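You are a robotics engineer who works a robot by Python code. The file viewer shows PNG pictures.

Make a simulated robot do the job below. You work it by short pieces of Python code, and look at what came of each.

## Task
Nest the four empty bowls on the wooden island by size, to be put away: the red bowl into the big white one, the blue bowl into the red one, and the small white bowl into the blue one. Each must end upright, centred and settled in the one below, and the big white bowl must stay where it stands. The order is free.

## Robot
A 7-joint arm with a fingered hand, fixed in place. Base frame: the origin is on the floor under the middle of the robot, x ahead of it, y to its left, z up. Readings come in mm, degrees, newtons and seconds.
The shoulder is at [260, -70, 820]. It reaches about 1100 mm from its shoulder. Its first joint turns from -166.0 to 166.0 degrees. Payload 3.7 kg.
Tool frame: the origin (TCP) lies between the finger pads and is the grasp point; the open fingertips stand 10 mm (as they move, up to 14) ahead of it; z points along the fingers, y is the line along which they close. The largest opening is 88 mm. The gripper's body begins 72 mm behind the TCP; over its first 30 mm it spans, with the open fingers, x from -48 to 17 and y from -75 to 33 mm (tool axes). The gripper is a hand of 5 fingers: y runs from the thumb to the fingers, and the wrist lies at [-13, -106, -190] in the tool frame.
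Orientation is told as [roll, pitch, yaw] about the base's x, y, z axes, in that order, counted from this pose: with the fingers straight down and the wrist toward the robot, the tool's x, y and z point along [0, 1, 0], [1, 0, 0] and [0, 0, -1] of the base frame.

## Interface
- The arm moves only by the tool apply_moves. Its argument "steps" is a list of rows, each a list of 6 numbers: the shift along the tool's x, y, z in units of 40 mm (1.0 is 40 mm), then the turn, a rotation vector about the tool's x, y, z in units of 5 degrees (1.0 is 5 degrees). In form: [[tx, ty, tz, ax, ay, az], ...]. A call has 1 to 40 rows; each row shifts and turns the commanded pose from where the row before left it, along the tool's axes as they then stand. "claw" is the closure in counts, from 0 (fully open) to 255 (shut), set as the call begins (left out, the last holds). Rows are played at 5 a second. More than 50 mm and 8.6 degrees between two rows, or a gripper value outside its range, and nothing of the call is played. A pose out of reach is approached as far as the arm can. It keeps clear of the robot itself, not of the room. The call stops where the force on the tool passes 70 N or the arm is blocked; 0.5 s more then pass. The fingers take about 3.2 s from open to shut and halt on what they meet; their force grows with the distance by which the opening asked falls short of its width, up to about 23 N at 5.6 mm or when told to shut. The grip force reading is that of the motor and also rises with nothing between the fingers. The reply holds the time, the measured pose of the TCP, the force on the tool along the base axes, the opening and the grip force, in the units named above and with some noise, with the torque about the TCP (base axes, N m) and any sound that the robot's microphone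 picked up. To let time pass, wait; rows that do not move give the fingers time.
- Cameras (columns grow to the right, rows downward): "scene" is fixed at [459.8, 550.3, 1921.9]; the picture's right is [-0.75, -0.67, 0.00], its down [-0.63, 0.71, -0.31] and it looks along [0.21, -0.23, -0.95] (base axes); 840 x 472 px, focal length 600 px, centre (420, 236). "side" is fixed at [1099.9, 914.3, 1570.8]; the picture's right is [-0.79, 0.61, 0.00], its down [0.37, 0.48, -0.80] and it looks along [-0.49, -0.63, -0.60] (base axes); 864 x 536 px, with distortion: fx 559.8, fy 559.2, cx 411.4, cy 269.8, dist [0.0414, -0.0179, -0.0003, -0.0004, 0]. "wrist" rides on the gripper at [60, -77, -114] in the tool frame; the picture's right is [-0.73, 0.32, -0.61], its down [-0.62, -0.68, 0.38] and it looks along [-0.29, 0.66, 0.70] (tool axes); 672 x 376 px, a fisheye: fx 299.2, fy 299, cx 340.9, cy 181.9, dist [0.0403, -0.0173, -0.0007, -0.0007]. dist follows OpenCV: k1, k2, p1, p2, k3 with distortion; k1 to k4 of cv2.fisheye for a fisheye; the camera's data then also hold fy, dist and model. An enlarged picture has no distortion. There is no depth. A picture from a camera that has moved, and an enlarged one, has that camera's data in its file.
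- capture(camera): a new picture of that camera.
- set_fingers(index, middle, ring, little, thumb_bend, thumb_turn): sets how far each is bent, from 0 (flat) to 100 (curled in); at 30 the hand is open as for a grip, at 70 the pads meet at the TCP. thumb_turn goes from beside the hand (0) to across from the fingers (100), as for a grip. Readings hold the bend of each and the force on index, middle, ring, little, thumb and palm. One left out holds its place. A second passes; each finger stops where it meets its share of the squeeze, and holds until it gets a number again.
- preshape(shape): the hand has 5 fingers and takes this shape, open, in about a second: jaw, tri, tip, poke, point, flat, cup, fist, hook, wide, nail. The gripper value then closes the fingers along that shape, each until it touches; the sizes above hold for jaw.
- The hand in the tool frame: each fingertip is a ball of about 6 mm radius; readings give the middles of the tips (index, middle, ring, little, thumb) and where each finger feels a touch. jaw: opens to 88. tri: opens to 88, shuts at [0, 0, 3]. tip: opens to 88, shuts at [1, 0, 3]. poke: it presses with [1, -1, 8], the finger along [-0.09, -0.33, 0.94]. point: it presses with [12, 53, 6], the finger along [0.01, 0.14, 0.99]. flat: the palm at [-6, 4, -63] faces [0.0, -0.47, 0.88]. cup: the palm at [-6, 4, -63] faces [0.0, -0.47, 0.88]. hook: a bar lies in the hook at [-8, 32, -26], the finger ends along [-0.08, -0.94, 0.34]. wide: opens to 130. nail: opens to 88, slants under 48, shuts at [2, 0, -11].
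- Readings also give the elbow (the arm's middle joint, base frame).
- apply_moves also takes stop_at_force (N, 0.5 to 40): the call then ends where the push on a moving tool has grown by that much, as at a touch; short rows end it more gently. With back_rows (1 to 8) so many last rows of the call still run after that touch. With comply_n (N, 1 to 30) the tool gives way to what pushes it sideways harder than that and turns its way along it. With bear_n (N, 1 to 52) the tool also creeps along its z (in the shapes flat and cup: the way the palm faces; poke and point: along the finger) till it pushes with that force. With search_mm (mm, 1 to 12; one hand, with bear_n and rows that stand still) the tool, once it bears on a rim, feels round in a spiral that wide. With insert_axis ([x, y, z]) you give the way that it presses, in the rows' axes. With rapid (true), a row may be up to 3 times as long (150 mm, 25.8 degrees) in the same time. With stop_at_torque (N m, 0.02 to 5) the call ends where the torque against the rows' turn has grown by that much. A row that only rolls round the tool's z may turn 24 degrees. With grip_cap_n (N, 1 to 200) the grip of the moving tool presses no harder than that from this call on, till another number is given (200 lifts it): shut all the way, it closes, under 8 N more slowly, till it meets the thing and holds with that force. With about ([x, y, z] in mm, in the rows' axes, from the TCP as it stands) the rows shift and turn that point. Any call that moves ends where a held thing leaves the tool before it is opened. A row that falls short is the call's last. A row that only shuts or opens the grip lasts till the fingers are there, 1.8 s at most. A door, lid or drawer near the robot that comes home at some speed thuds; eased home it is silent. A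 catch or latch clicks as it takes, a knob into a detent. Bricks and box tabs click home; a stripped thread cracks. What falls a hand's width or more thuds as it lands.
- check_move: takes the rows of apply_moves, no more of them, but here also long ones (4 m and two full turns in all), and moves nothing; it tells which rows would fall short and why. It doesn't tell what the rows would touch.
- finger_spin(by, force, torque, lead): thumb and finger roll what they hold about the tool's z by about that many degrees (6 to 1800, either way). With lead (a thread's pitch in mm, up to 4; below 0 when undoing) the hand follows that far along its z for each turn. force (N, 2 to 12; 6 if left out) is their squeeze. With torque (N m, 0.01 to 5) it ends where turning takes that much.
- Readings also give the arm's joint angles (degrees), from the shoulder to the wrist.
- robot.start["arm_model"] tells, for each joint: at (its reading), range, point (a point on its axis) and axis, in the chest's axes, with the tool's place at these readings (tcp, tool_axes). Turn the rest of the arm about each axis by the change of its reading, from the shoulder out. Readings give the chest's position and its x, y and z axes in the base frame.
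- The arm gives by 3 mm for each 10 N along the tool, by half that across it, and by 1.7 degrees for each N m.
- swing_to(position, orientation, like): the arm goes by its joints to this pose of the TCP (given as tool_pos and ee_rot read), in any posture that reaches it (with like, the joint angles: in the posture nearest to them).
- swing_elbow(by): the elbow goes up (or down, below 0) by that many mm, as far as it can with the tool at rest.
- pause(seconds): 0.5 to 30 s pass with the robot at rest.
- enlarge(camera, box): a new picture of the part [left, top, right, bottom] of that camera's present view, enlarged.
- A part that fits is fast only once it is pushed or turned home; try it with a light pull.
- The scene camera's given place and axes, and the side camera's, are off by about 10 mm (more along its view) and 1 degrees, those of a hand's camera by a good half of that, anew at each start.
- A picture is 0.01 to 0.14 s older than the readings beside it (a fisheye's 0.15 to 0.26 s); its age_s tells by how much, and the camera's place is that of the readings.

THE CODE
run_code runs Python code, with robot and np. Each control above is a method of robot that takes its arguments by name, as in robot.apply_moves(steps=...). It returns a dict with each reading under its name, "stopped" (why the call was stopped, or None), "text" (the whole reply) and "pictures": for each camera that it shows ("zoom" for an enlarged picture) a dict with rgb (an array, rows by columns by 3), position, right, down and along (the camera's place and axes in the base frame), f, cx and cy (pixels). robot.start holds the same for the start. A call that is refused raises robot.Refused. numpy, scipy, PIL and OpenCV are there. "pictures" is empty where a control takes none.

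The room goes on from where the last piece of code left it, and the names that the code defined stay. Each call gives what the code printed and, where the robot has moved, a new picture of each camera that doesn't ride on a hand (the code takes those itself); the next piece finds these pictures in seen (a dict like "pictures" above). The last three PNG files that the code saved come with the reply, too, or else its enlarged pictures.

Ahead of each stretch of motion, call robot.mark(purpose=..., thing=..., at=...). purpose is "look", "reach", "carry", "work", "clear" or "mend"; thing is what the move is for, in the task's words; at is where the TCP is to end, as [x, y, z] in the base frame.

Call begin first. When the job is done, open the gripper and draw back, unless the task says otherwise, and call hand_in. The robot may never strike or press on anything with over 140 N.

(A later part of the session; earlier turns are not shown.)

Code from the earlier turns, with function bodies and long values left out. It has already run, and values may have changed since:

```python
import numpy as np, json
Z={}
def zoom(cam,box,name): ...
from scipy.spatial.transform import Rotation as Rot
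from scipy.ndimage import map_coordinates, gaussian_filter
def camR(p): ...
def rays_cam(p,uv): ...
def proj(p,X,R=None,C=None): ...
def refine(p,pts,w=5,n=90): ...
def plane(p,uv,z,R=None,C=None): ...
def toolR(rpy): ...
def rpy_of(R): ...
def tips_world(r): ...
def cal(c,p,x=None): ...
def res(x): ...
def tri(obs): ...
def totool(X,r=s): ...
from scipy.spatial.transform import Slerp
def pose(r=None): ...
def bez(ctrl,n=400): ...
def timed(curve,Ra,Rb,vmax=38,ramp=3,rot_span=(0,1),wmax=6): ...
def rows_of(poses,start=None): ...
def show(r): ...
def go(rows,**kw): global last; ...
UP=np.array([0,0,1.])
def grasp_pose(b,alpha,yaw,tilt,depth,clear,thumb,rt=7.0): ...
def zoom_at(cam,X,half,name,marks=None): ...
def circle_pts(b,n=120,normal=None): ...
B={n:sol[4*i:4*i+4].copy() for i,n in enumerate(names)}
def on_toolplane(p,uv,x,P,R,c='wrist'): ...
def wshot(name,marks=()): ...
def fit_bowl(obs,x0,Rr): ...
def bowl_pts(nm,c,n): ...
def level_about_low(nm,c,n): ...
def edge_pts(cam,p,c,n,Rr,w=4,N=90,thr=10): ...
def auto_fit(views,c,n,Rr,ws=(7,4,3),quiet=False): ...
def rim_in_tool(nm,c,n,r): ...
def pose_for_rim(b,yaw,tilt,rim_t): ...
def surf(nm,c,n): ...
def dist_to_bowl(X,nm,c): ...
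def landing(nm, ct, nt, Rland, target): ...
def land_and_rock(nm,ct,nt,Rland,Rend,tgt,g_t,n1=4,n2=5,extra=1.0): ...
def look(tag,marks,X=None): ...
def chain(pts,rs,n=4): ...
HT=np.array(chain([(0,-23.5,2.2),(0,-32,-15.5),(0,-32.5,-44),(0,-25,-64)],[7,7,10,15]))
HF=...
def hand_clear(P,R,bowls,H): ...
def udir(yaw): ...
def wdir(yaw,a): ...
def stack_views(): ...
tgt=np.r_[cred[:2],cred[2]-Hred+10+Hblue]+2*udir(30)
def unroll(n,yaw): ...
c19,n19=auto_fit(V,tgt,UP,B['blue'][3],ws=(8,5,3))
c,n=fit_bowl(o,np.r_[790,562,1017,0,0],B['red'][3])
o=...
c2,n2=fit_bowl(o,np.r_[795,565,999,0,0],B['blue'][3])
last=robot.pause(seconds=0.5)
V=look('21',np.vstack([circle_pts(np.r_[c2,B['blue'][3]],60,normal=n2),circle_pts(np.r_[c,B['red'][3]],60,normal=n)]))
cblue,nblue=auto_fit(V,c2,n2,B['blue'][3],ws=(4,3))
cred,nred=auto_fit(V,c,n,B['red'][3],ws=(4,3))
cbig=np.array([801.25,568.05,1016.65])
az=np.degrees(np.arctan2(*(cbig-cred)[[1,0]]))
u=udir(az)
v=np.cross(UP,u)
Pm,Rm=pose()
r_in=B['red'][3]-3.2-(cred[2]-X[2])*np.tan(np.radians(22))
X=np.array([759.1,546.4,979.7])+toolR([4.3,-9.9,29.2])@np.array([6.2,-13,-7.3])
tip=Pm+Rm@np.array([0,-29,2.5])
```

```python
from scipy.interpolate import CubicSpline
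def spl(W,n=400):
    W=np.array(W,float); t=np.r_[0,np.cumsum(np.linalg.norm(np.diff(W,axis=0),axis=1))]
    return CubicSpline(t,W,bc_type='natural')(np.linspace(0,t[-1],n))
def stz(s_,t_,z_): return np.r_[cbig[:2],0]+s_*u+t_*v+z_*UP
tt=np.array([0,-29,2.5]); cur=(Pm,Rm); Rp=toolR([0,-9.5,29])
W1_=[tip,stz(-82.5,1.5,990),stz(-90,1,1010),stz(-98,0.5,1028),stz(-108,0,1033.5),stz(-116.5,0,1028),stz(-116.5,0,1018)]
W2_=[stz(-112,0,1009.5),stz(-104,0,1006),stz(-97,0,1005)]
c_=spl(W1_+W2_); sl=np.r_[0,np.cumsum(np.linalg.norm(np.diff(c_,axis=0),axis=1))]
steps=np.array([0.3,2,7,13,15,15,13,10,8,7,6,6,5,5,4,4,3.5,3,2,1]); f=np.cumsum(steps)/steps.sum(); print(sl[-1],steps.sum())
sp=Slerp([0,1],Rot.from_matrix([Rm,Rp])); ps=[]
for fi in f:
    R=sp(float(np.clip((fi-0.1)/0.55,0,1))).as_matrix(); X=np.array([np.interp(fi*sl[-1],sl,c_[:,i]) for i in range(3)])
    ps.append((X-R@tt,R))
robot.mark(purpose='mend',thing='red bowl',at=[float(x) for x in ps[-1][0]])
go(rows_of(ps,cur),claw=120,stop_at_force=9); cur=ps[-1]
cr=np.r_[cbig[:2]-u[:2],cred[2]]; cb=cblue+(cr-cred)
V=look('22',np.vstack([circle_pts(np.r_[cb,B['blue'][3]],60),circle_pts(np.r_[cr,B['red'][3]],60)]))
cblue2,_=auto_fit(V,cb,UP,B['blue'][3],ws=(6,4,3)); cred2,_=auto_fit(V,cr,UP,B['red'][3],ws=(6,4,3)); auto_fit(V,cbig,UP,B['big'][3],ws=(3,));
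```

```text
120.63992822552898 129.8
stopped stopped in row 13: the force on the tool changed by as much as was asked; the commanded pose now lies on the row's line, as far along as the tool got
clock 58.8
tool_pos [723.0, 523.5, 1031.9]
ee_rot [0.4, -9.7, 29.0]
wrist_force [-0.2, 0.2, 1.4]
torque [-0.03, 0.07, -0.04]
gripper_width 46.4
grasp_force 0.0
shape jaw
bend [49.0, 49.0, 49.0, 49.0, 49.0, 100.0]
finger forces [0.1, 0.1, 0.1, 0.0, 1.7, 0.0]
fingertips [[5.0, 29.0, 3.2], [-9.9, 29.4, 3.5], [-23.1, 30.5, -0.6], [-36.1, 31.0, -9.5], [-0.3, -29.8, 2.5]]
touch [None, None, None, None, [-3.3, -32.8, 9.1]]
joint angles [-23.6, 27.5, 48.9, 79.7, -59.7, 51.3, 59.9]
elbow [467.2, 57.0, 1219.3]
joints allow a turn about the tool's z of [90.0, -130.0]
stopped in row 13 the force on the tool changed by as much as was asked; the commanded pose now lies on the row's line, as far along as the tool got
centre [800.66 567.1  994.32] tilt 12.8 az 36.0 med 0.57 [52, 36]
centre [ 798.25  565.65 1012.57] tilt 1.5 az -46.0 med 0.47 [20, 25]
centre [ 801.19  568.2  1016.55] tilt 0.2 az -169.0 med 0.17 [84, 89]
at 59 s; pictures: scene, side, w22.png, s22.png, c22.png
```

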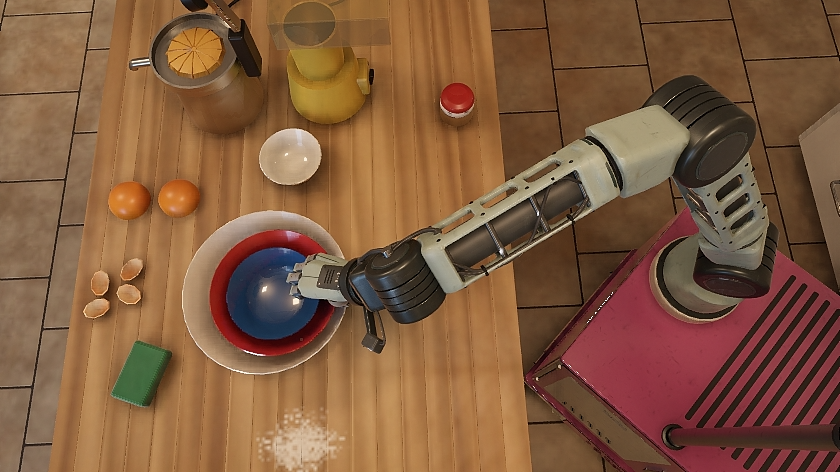

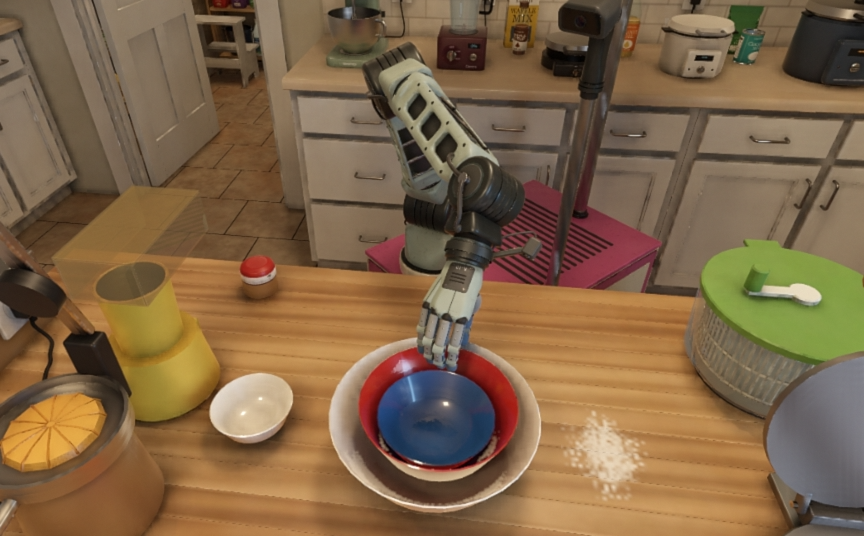

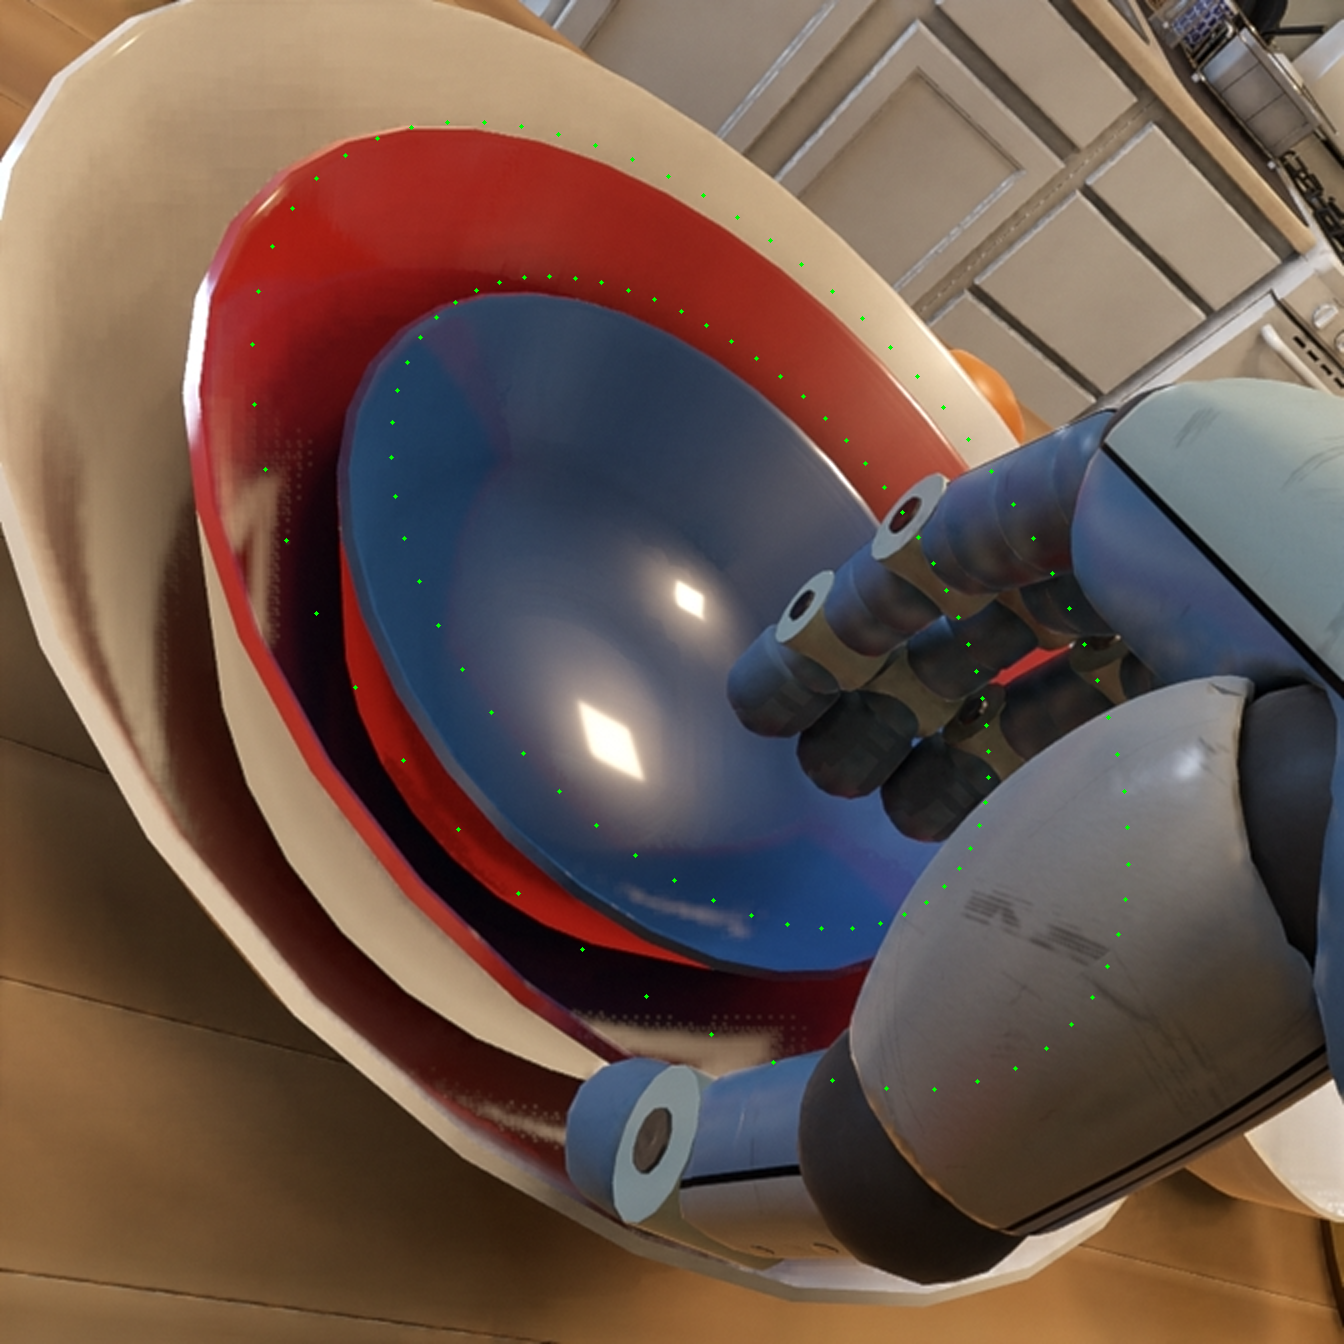

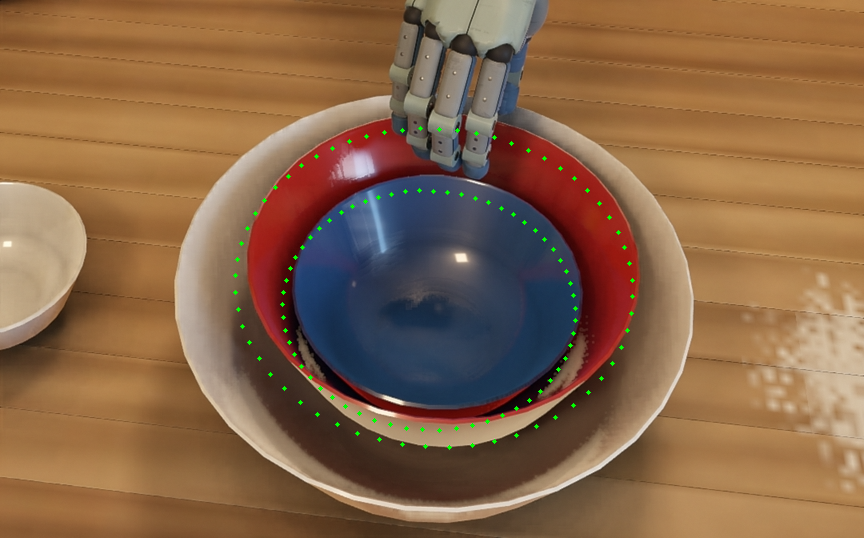

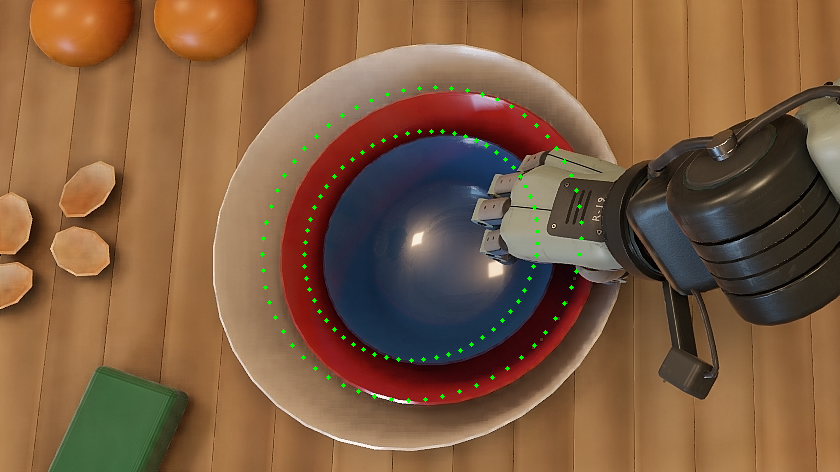

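```python
Pm,Rm=pose(); cur=(Pm,Rm); tt=np.array([-0.3,-29.8,2.5]); tip=Pm+Rm@tt; print((tip-cbig)@u,(tip-cbig)@v,tip[2])
Wp=[stz(-117.5,0,1026),stz(-114.2,0,1025),stz(-112.3,0,1021),stz(-110,0,1016.5),stz(-107,0,1012),stz(-103.5,0,1009),stz(-100,0,1007.3),stz(-97.5,0,1006.5),stz(-96.3,0,1006.3)]
ps=[(X-Rm@tt,Rm) for X in Wp]
robot.mark(purpose='mend',thing='red bowl',at=[float(x) for x in ps[-1][0]])
go(rows_of(ps,cur),stop_at_force=11); cur=ps[-1]
V=look('23',np.vstack([circle_pts(np.r_[cb,B['blue'][3]],60),circle_pts(np.r_[cr,B['red'][3]],60)]))
def level_search(V,c0,Rr,span=15):
    G=[]
    for cam,p in V:
        im=gaussian_filter(p['rgb'].astype(float),(1,1,0)); gy,gx=np.gradient(im,axis=(0,1)); G.append((cam,p,np.minimum(np.sqrt((gx**2+gy**2).sum(2)),12),cal(cam,p)))
    best=(-1,None)
    for dx in np.arange(-span,span+.1,1):
        for dy in np.arange(-span,span+.1,1):
            c=np.array(c0[:3])+[dx,dy,0]; X=circle_pts(np.r_[c,Rr],72); sc=0
            for cam,p,g,RC in G:
                q=proj(p,X,*RC)-.5; sc+=map_coordinates(g,[q[:,1],q[:,0]],order=1).mean()
            if sc>best[0]: best=(sc,c)
    return auto_fit(V,best[1],UP,Rr,ws=(3,2.5))
cblue2,_=level_search(V,cb,B['blue'][3]); cred2,_=level_search(V,cr,B['red'][3]); auto_fit(V,cbig,UP,B['big'][3],ws=(3,));
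```

```text
-118.99088795520078 -1.1936022004502718 1024.412753432738
stopped None
clock 61.1
tool_pos [740.3, 534.7, 1012.9]
ee_rot [0.4, -9.8, 29.0]
wrist_force [-2.8, -1.0, 0.4]
torque [0.0, -0.03, 0.02]
gripper_width 47.7
grasp_force 0.0
shape jaw
bend [49.0, 49.0, 49.0, 49.0, 47.0, 99.0]
finger forces [0.1, 0.0, 0.0, 0.0, 2.2, 0.0]
fingertips [[5.0, 29.0, 3.2], [-9.9, 29.4, 3.5], [-23.1, 30.5, -0.6], [-36.1, 31.0, -9.5], [-0.5, -29.9, 2.9]]
touch [None, None, None, None, [1.7, -26.0, -1.2]]
joint angles [-25.0, 30.1, 47.2, 78.1, -61.4, 50.3, 60.2]
elbow [480.5, 66.8, 1208.3]
joints allow a turn about the tool's z of [90.0, -130.0]
centre [802.34 569.73 999.12] tilt 0.7 az 89.0 med 0.22 [83, 81]
centre [ 797.43  566.99 1016.49] tilt 0.3 az -96.0 med 0.29 [78, 81]
centre [ 801.24  568.21 1016.64] tilt 0.1 az -175.0 med 0.16 [86, 83]
at 61 s; pictures: scene, side, w23.png, s23.png, c23.png
```

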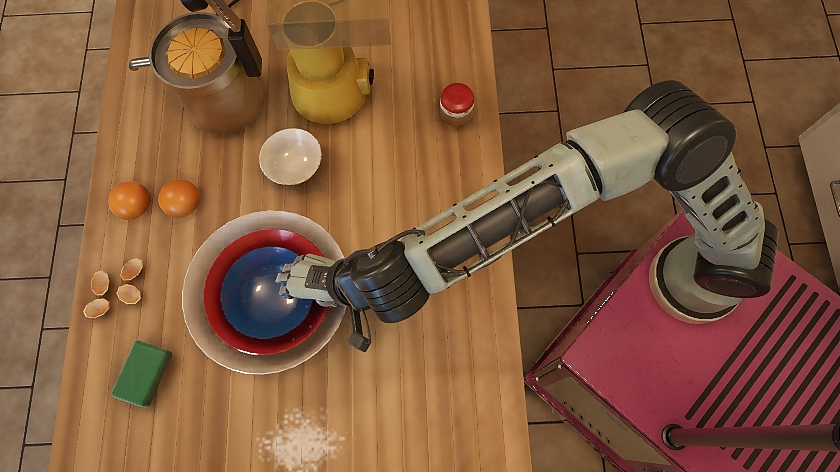

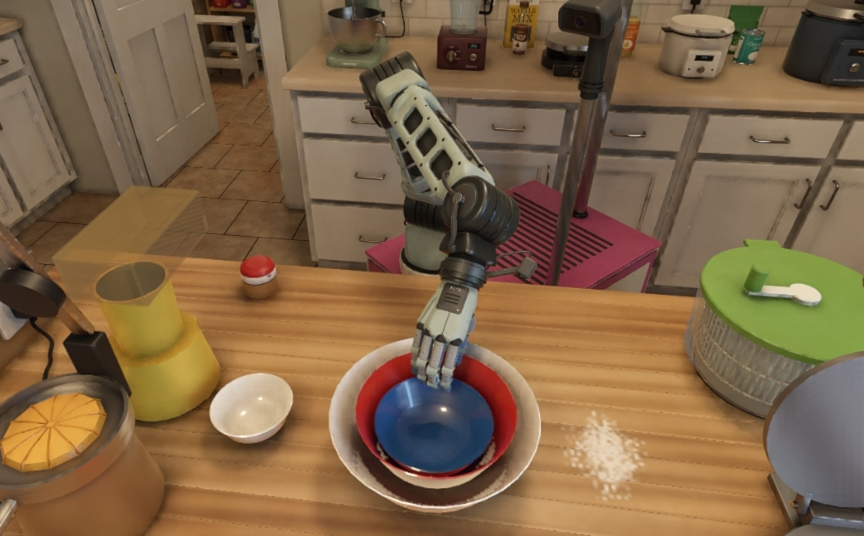

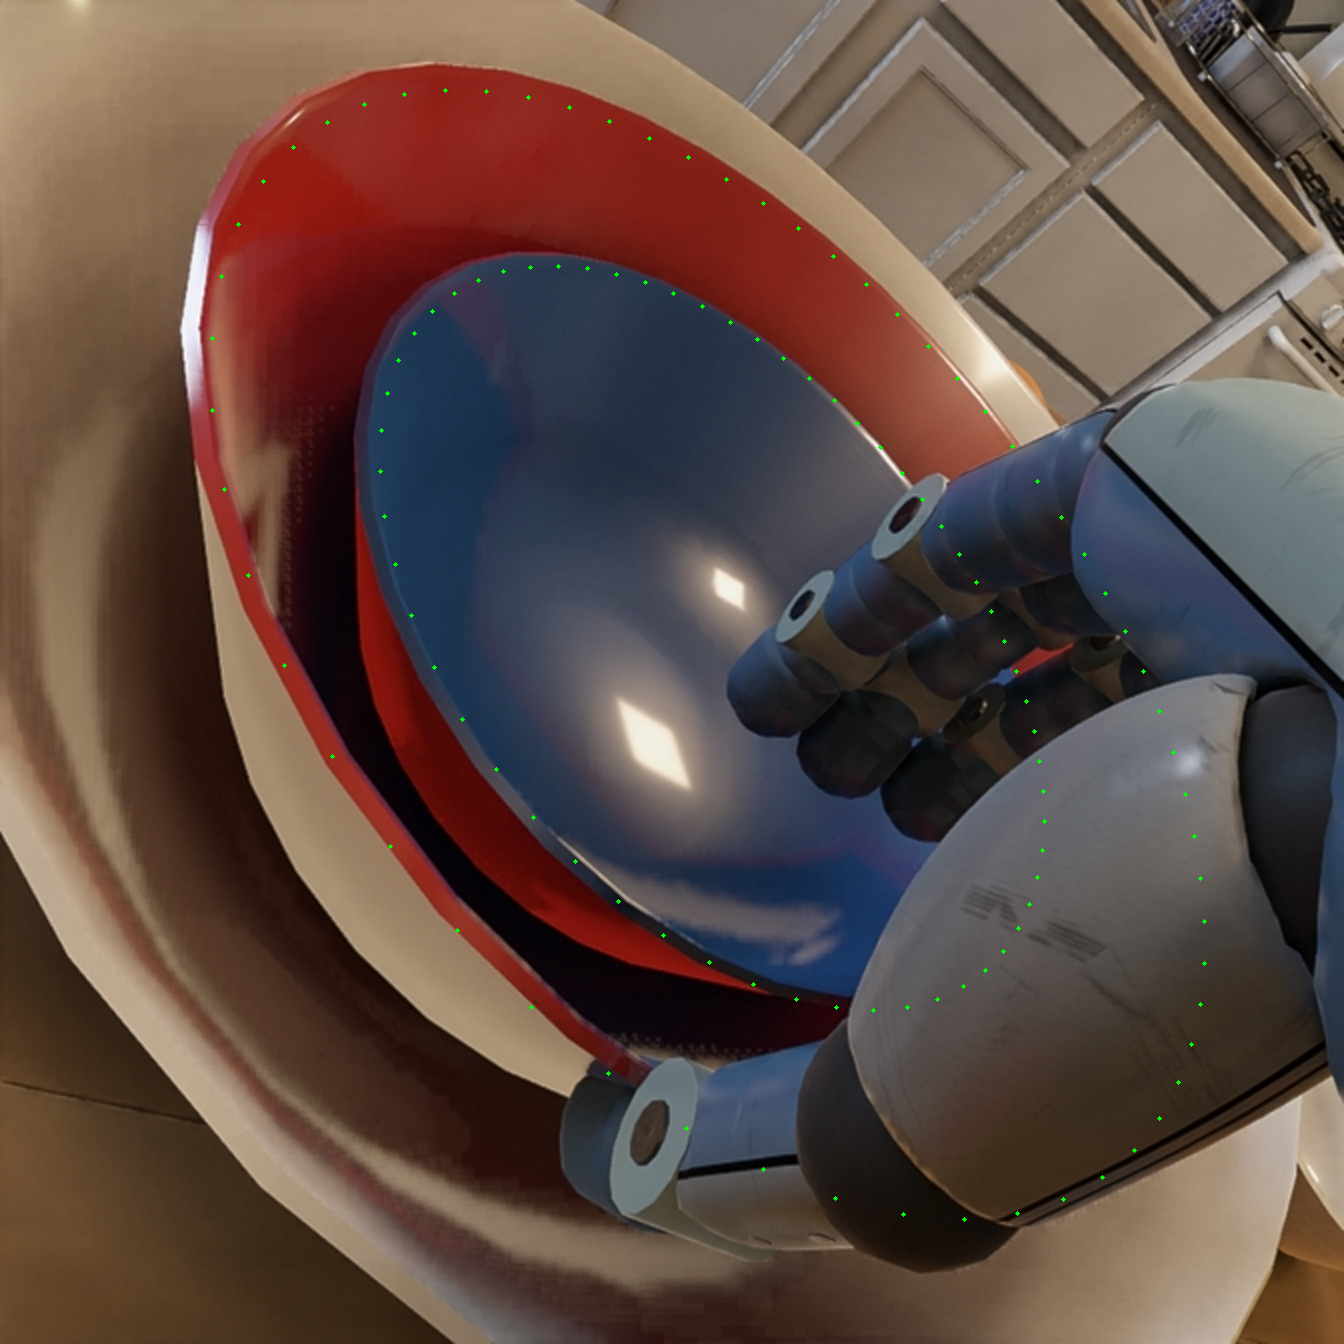

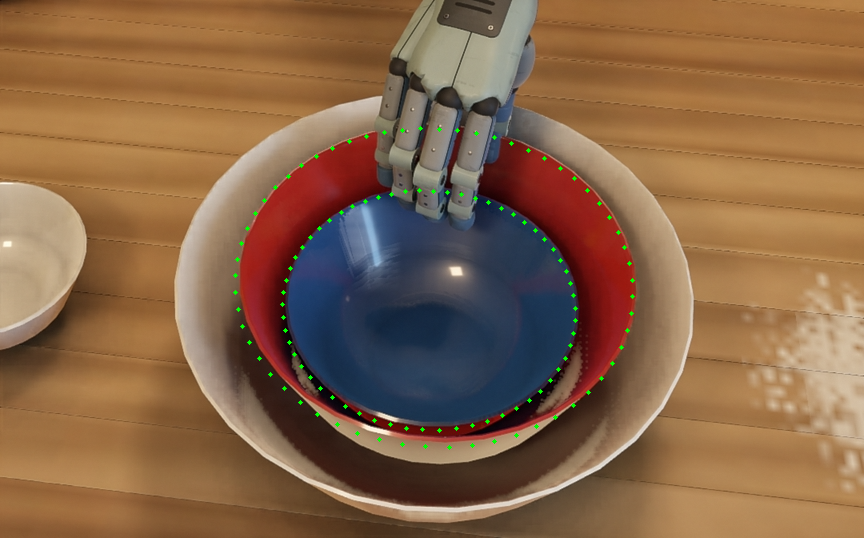

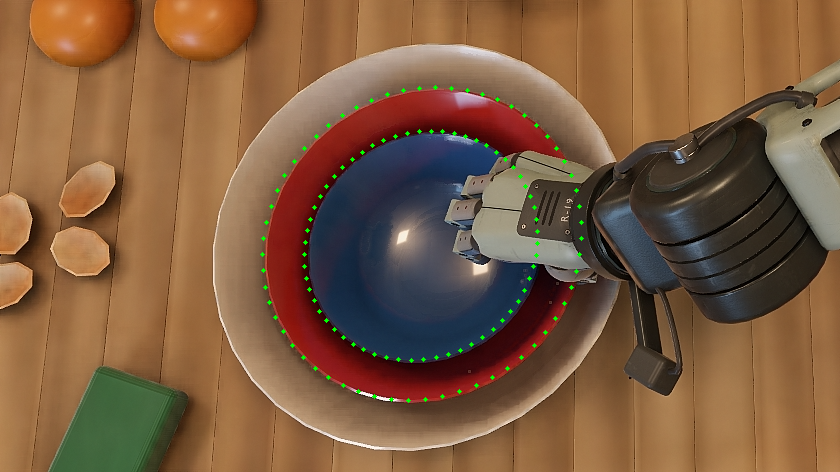

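```python
dlt=np.r_[(cbig-cred2)[:2],0]
ps=[(cur[0]+dlt*f,cur[1]) for f in (0.35,0.75,1)]
robot.mark(purpose='mend',thing='red bowl',at=[float(x) for x in ps[-1][0]])
go(rows_of(ps,cur),stop_at_force=8); cur=ps[-1]
V=stack_views()
cblue,_=level_search(V,cblue2+dlt,B['blue'][3],6); cred,_=level_search(V,cred2+dlt,B['red'][3],6)
if np.linalg.norm((cred-cbig)[:2])<2.5 and last['stopped'] is None:
    cur=pose()
    Ps,Rs=pose_for_rim(B['small'],30,11,[-0.5,-10,-19.5])
    Pspre=Ps-wdir(30,15)*52
    Pa=cur[0]; Pout=Pa-wdir(29,33)*14
    curve=np.vstack([bez([Pa,Pout],30)[:-1],bez([Pout,Pout-wdir(29,22)*55,Pspre-wdir(30,15)*85,Pspre])])
    ps=timed(curve,cur[1],Rs,vmax=38,ramp=3)
    HT2=HT.copy(); HT2[:8,1]-=np.linspace(27,0,8)
    bw=[('big',cbig),('red',cred),('small',B['small'])]
    cl=[min(hand_clear(P,R,bw,np.vstack([HT2,HF]))) for P,R in ps]; print(cl,[round(P[2]) for P,R in ps])
    if min(cl[2:])>12:
        robot.mark(purpose='reach',thing='small white bowl',at=[float(x) for x in Pspre])
        go(rows_of(ps,cur),claw=0); cur=ps[-1]
        last=robot.preshape(shape='tri'); show(last)
        mk=np.vstack([circle_pts(B['small'],90),tips_world(last)])
        wshot('w24',[mk]); zoom_at('side',B['small'][:3]+[0,0,25],65,'s24',mk); zoom_at('scene',B['small'][:3],55,'c24',mk)
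        V=stack_views()
        cblue,_=level_search(V,cblue,B['blue'][3],4); cred,_=level_search(V,cred,B['red'][3],4); auto_fit(V,cbig,UP,B['big'][3],ws=(3,))
```

```text
stopped None
clock 62.2
tool_pos [746.2, 536.4, 1014.3]
ee_rot [0.4, -9.8, 29.0]
wrist_force [-1.3, -0.9, -1.0]
torque [0.01, 0.01, -0.01]
gripper_width 45.2
grasp_force 0.1
shape jaw
bend [49.0, 49.0, 49.0, 49.0, 50.0, 100.0]
finger forces [0.0, 0.0, 0.1, 0.1, 2.1, 0.1]
fingertips [[5.0, 29.0, 3.2], [-9.9, 29.4, 3.5], [-23.1, 30.5, -0.6], [-36.1, 31.0, -9.5], [0.2, -29.4, 2.1]]
touch [None, None, None, None, [0.4, -23.7, 1.1]]
joint angles [-25.2, 30.7, 47.1, 77.1, -61.4, 50.4, 59.7]
elbow [484.5, 69.8, 1206.6]
joints allow a turn about the tool's z of [90.0, -120.0]
centre [808.43 572.75 999.18] tilt 0.7 az 81.0 med 0.26 [83, 79]
centre [ 803.66  570.07 1016.71] tilt 0.3 az -85.0 med 0.28 [79, 80]
at 62 s; pictures: scene, side, 154_zoom.png, 155_zoom.png
```

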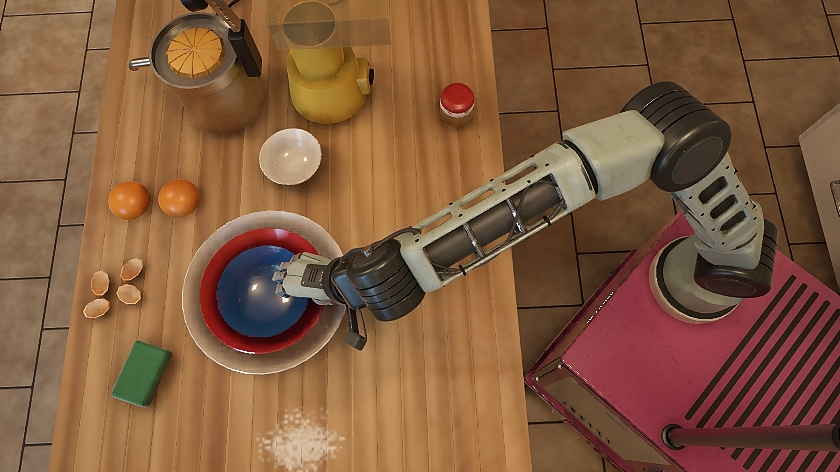

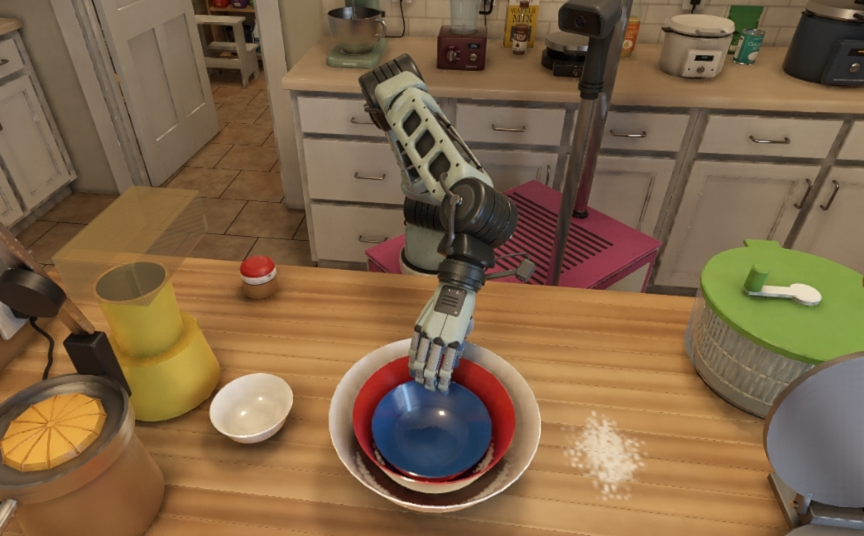

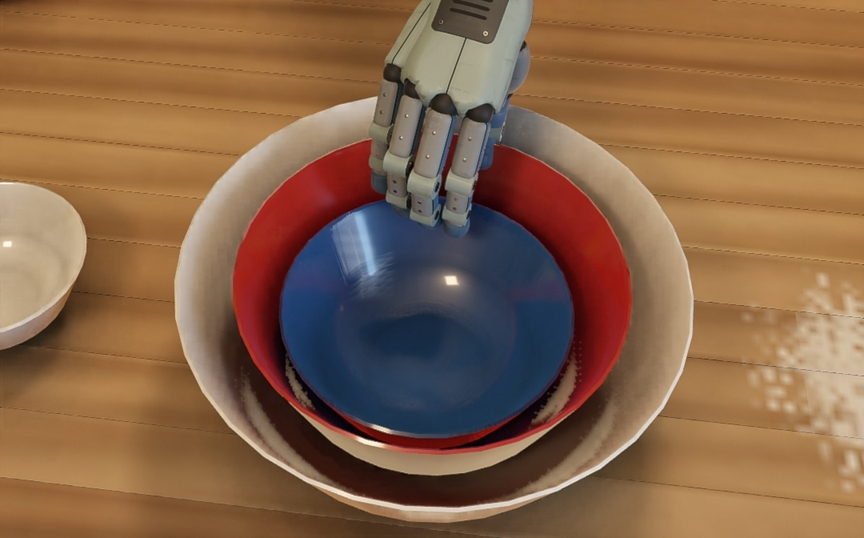

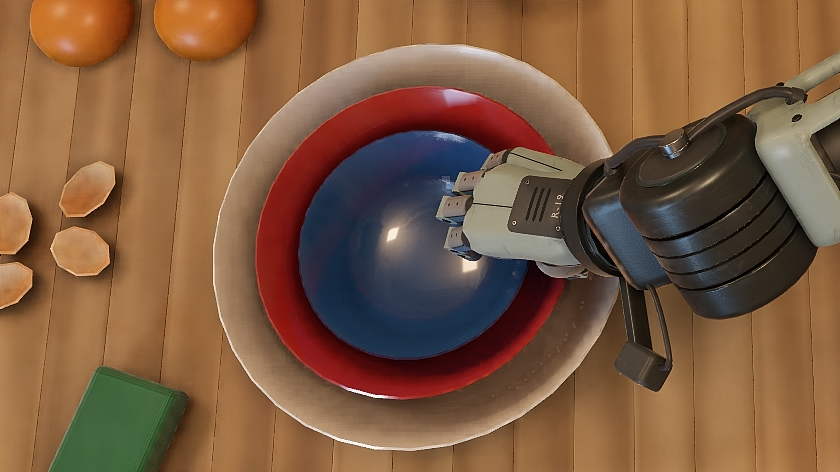

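```python
cur=pose()
Ps,Rs=pose_for_rim(B['small'],30,11,[-0.5,-10,-19.5])
Pspre=Ps-wdir(30,15)*52
Pa=cur[0]; Pout=Pa-wdir(29,28)*14
curve=np.vstack([bez([Pa,Pout],30)[:-1],bez([Pout,Pout-wdir(29,20)*55,Pspre-wdir(30,15)*85,Pspre])])
ps=timed(curve,cur[1],Rs,vmax=34,ramp=3)
HT2=HT.copy(); HT2[:8,1]-=np.linspace(27,0,8)
bw=[('big',cbig),('red',cred),('small',B['small'])]
cl=[min(hand_clear(P,R,bw,np.vstack([HT2,HF]))) for P,R in ps]; print(cl,[round(P[2]) for P,R in ps])
if min(cl[2:])>12:
    robot.mark(purpose='reach',thing='small white bowl',at=[float(x) for x in Pspre])
    go(rows_of(ps,cur),claw=0); cur=ps[-1]; print(cur[0])
    last=robot.preshape(shape='tri'); show(last)
    mk=np.vstack([circle_pts(B['small'],90),tips_world(last)])
    V=stack_views()
    cblue,_=level_search(V,cblue,B['blue'][3],4); cred,_=level_search(V,cred,B['red'][3],4); auto_fit(V,cbig,UP,B['big'][3],ws=(3,))
    wshot('w24',[mk]); zoom_at('side',B['small'][:3]+[0,0,25],65,'s24',mk); zoom_at('scene',B['small'][:3],55,'c24',mk)
```

```text
[-1.2, -0.2, 14.8, 23.9, 29.5, 36.7, 41.0, 49.6, 66.4, 63.7, 46.6, 34.7, 31.2] [1018, 1032, 1049, 1059, 1063, 1064, 1063, 1058, 1050, 1037, 1019, 1005, 1001]
stopped None
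clock 65.7
tool_pos [913.7, 349.1, 1001.9]
ee_rot [-0.2, -10.7, 30.3]
wrist_force [0.1, 0.3, -0.7]
torque [0.01, -0.05, -0.02]
gripper_width 85.7
grasp_force 0.1
shape jaw
bend [30.0, 30.0, 30.0, 31.0, 14.0, 97.0]
finger forces [0.0, 0.1, 0.0, 0.0, 0.0, 0.1]
fingertips [[4.7, 49.5, 1.9], [-8.9, 49.5, 3.4], [-22.8, 49.9, 1.4], [-36.1, 48.4, -15.8], [-0.3, -51.1, 1.3]]
joint angles [1.5, 31.4, 52.7, 80.8, -51.5, 37.2, 36.3]
elbow [525.8, -44.0, 1205.0]
joints allow a turn about the tool's z of [120.0, -110.0]
[ 913.94  350.37 1000.64]
stopped None
clock 66.6
tool_pos [913.1, 350.8, 1000.8]
ee_rot [-0.2, -10.7, 30.2]
wrist_force [0.7, 0.1, 0.5]
torque [0.0, 0.0, 0.02]
gripper_width 82.6
grasp_force 0.1
shape tri
bend [31.0, 30.0, 92.0, 92.0, 34.0, 99.0]
finger forces [0.0, 0.0, 0.0, 0.0, 0.0, 0.0]
fingertips [[6.4, 47.8, 3.2], [-7.8, 49.9, 3.2], [-21.3, -6.0, -41.6], [-31.1, -7.6, -45.6], [0.2, -50.4, 0.5]]
joint angles [1.4, 31.4, 52.6, 80.8, -51.6, 37.1, 36.4]
elbow [527.9, -42.6, 1206.9]
centre [808.42 572.74 999.  ] tilt 0.6 az 104.0 med 0.18 [89, 88]
centre [ 803.7   570.05 1016.85] tilt 0.3 az -73.0 med 0.29 [82, 88]
centre [ 801.24  568.19 1016.63] tilt 0.1 az -170.0 med 0.17 [90, 90]
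at 67 s; pictures: scene, side, w24.png, s24.png, c24.png
```

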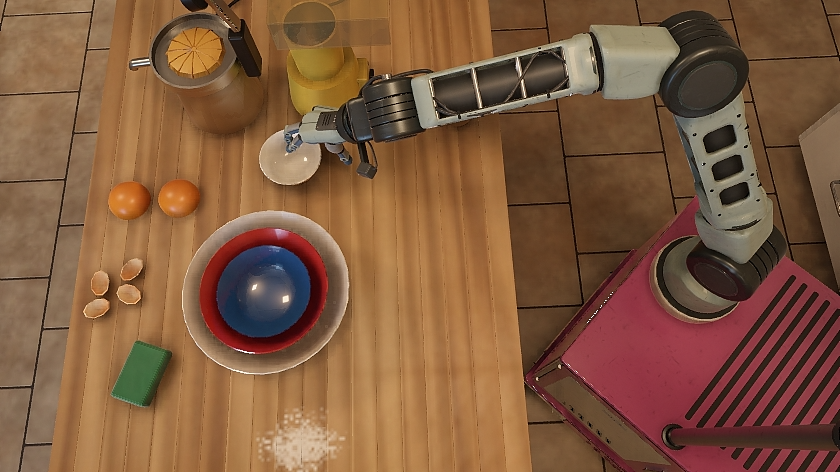

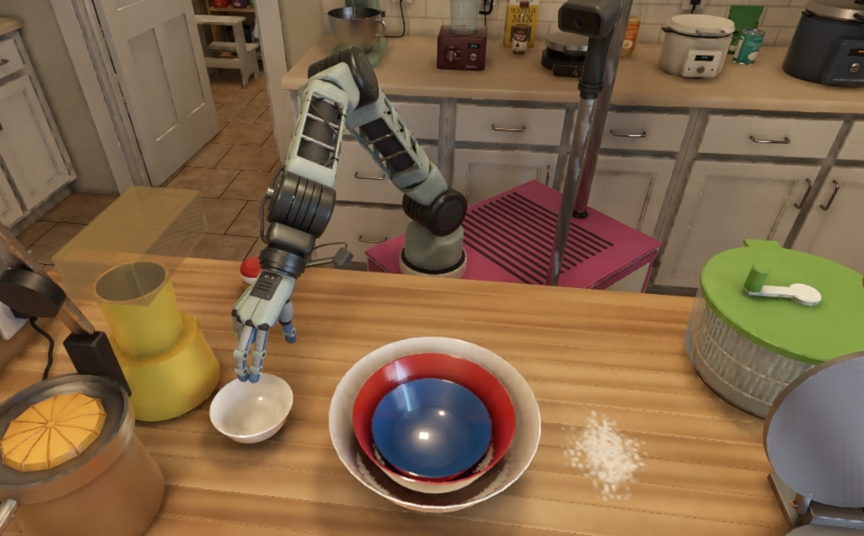

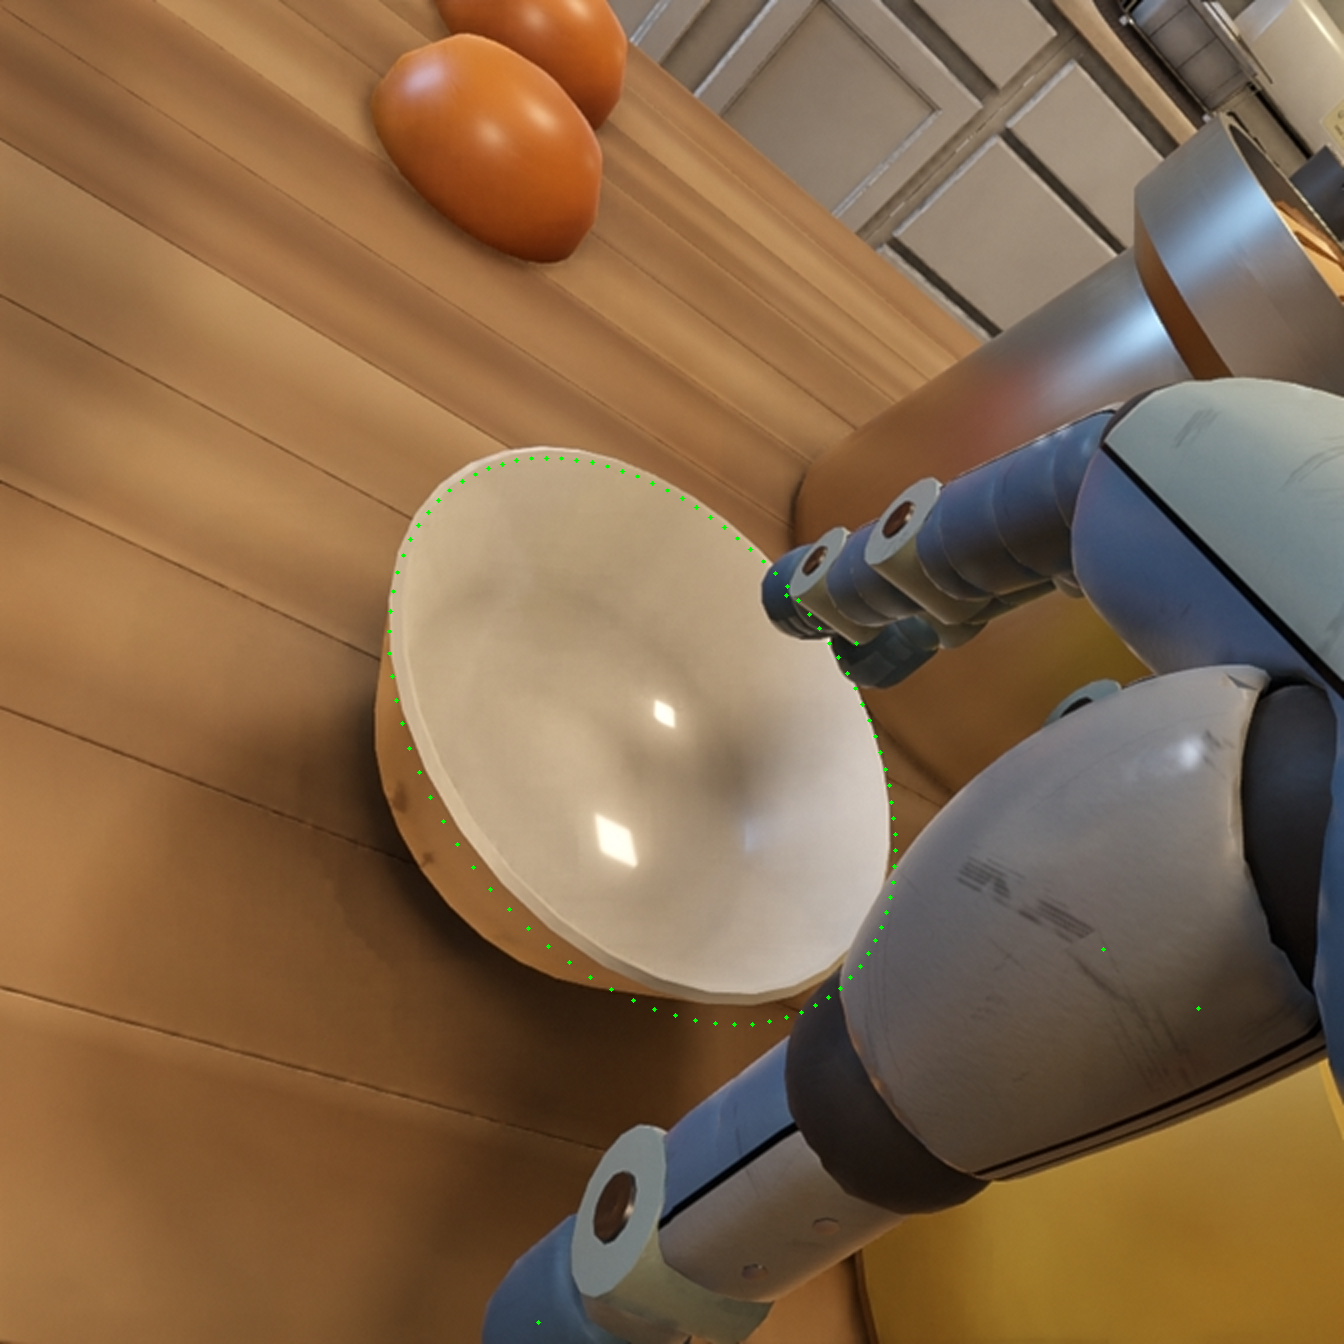

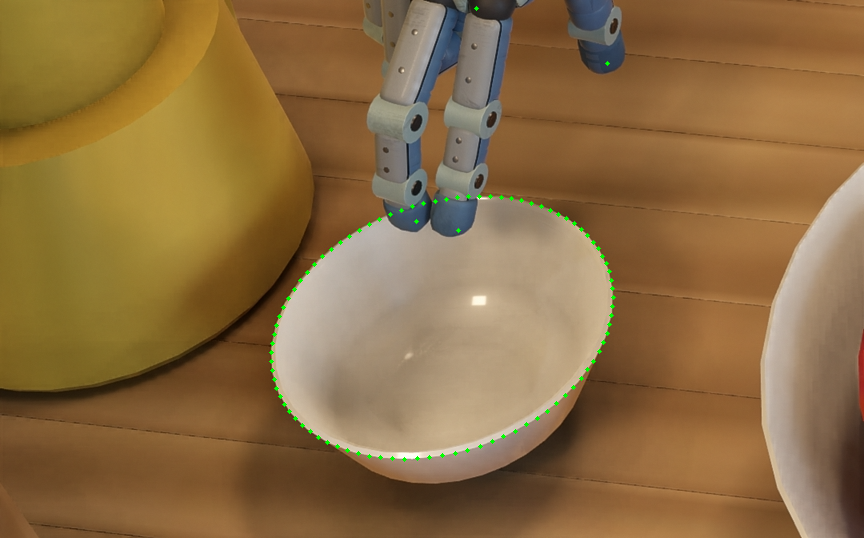

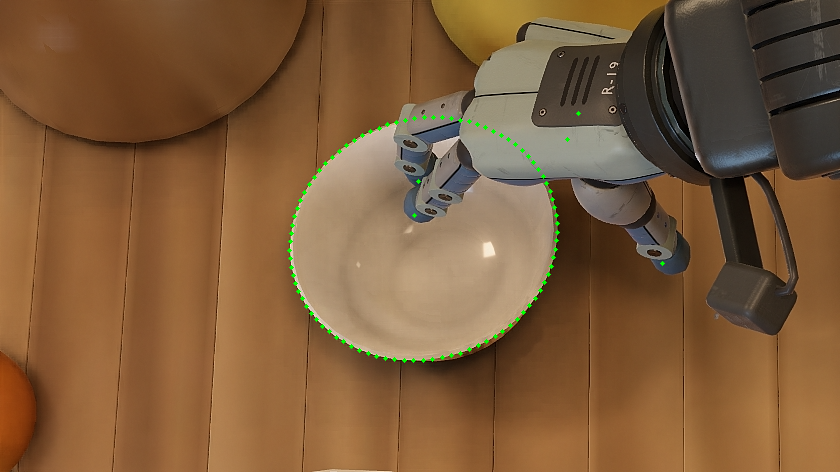

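```python
robot.mark(purpose='reach',thing='small white bowl',at=[float(x) for x in Ps])
ps=timed(bez([cur[0],Ps]),cur[1],Rs,vmax=10,ramp=2)
print(len(ps))
go(rows_of(ps,cur)+[[0]*6]*(17-len(ps)),claw=255); cur=ps[-1]
mk=np.vstack([circle_pts(B['small'],90),tips_world(last)])
wshot('w25',[mk]); zoom_at('side',B['small'][:3]+[0,0,5],55,'s25',mk); zoom_at('scene',B['small'][:3],55,'c25',mk);
```

```text
8
stopped None
clock 70.5
tool_pos [924.7, 358.1, 950.8]
ee_rot [-0.3, -10.9, 30.2]
wrist_force [0.1, 0.4, 1.3]
mean force [0.32, 0.34, 0.42]
torque [0.0, -0.1, 0.06]
gripper_width 14.5
grasp_force 21.7
shape tri
bend [51.0, 72.0, 98.0, 100.0, 62.0, 100.0]
finger forces [0.0, 9.7, 0.1, 0.0, 9.0, 0.0]
fingertips [[5.8, 25.3, 4.9], [-6.0, 0.6, 0.6], [-20.9, -6.5, -51.0], [-30.5, -6.6, -56.2], [2.7, -8.1, -0.2]]
touch [None, [-3.6, -3.4, 6.0], None, None, [1.8, -4.4, -1.4]]
joint angles [-1.6, 33.4, 47.7, 83.3, -55.5, 32.2, 40.8]
elbow [539.9, -32.4, 1194.9]
joints allow a turn about the tool's z of [120.0, -120.0]
at 70 s; pictures: scene, side, w25.png, s25.png, c25.png
```

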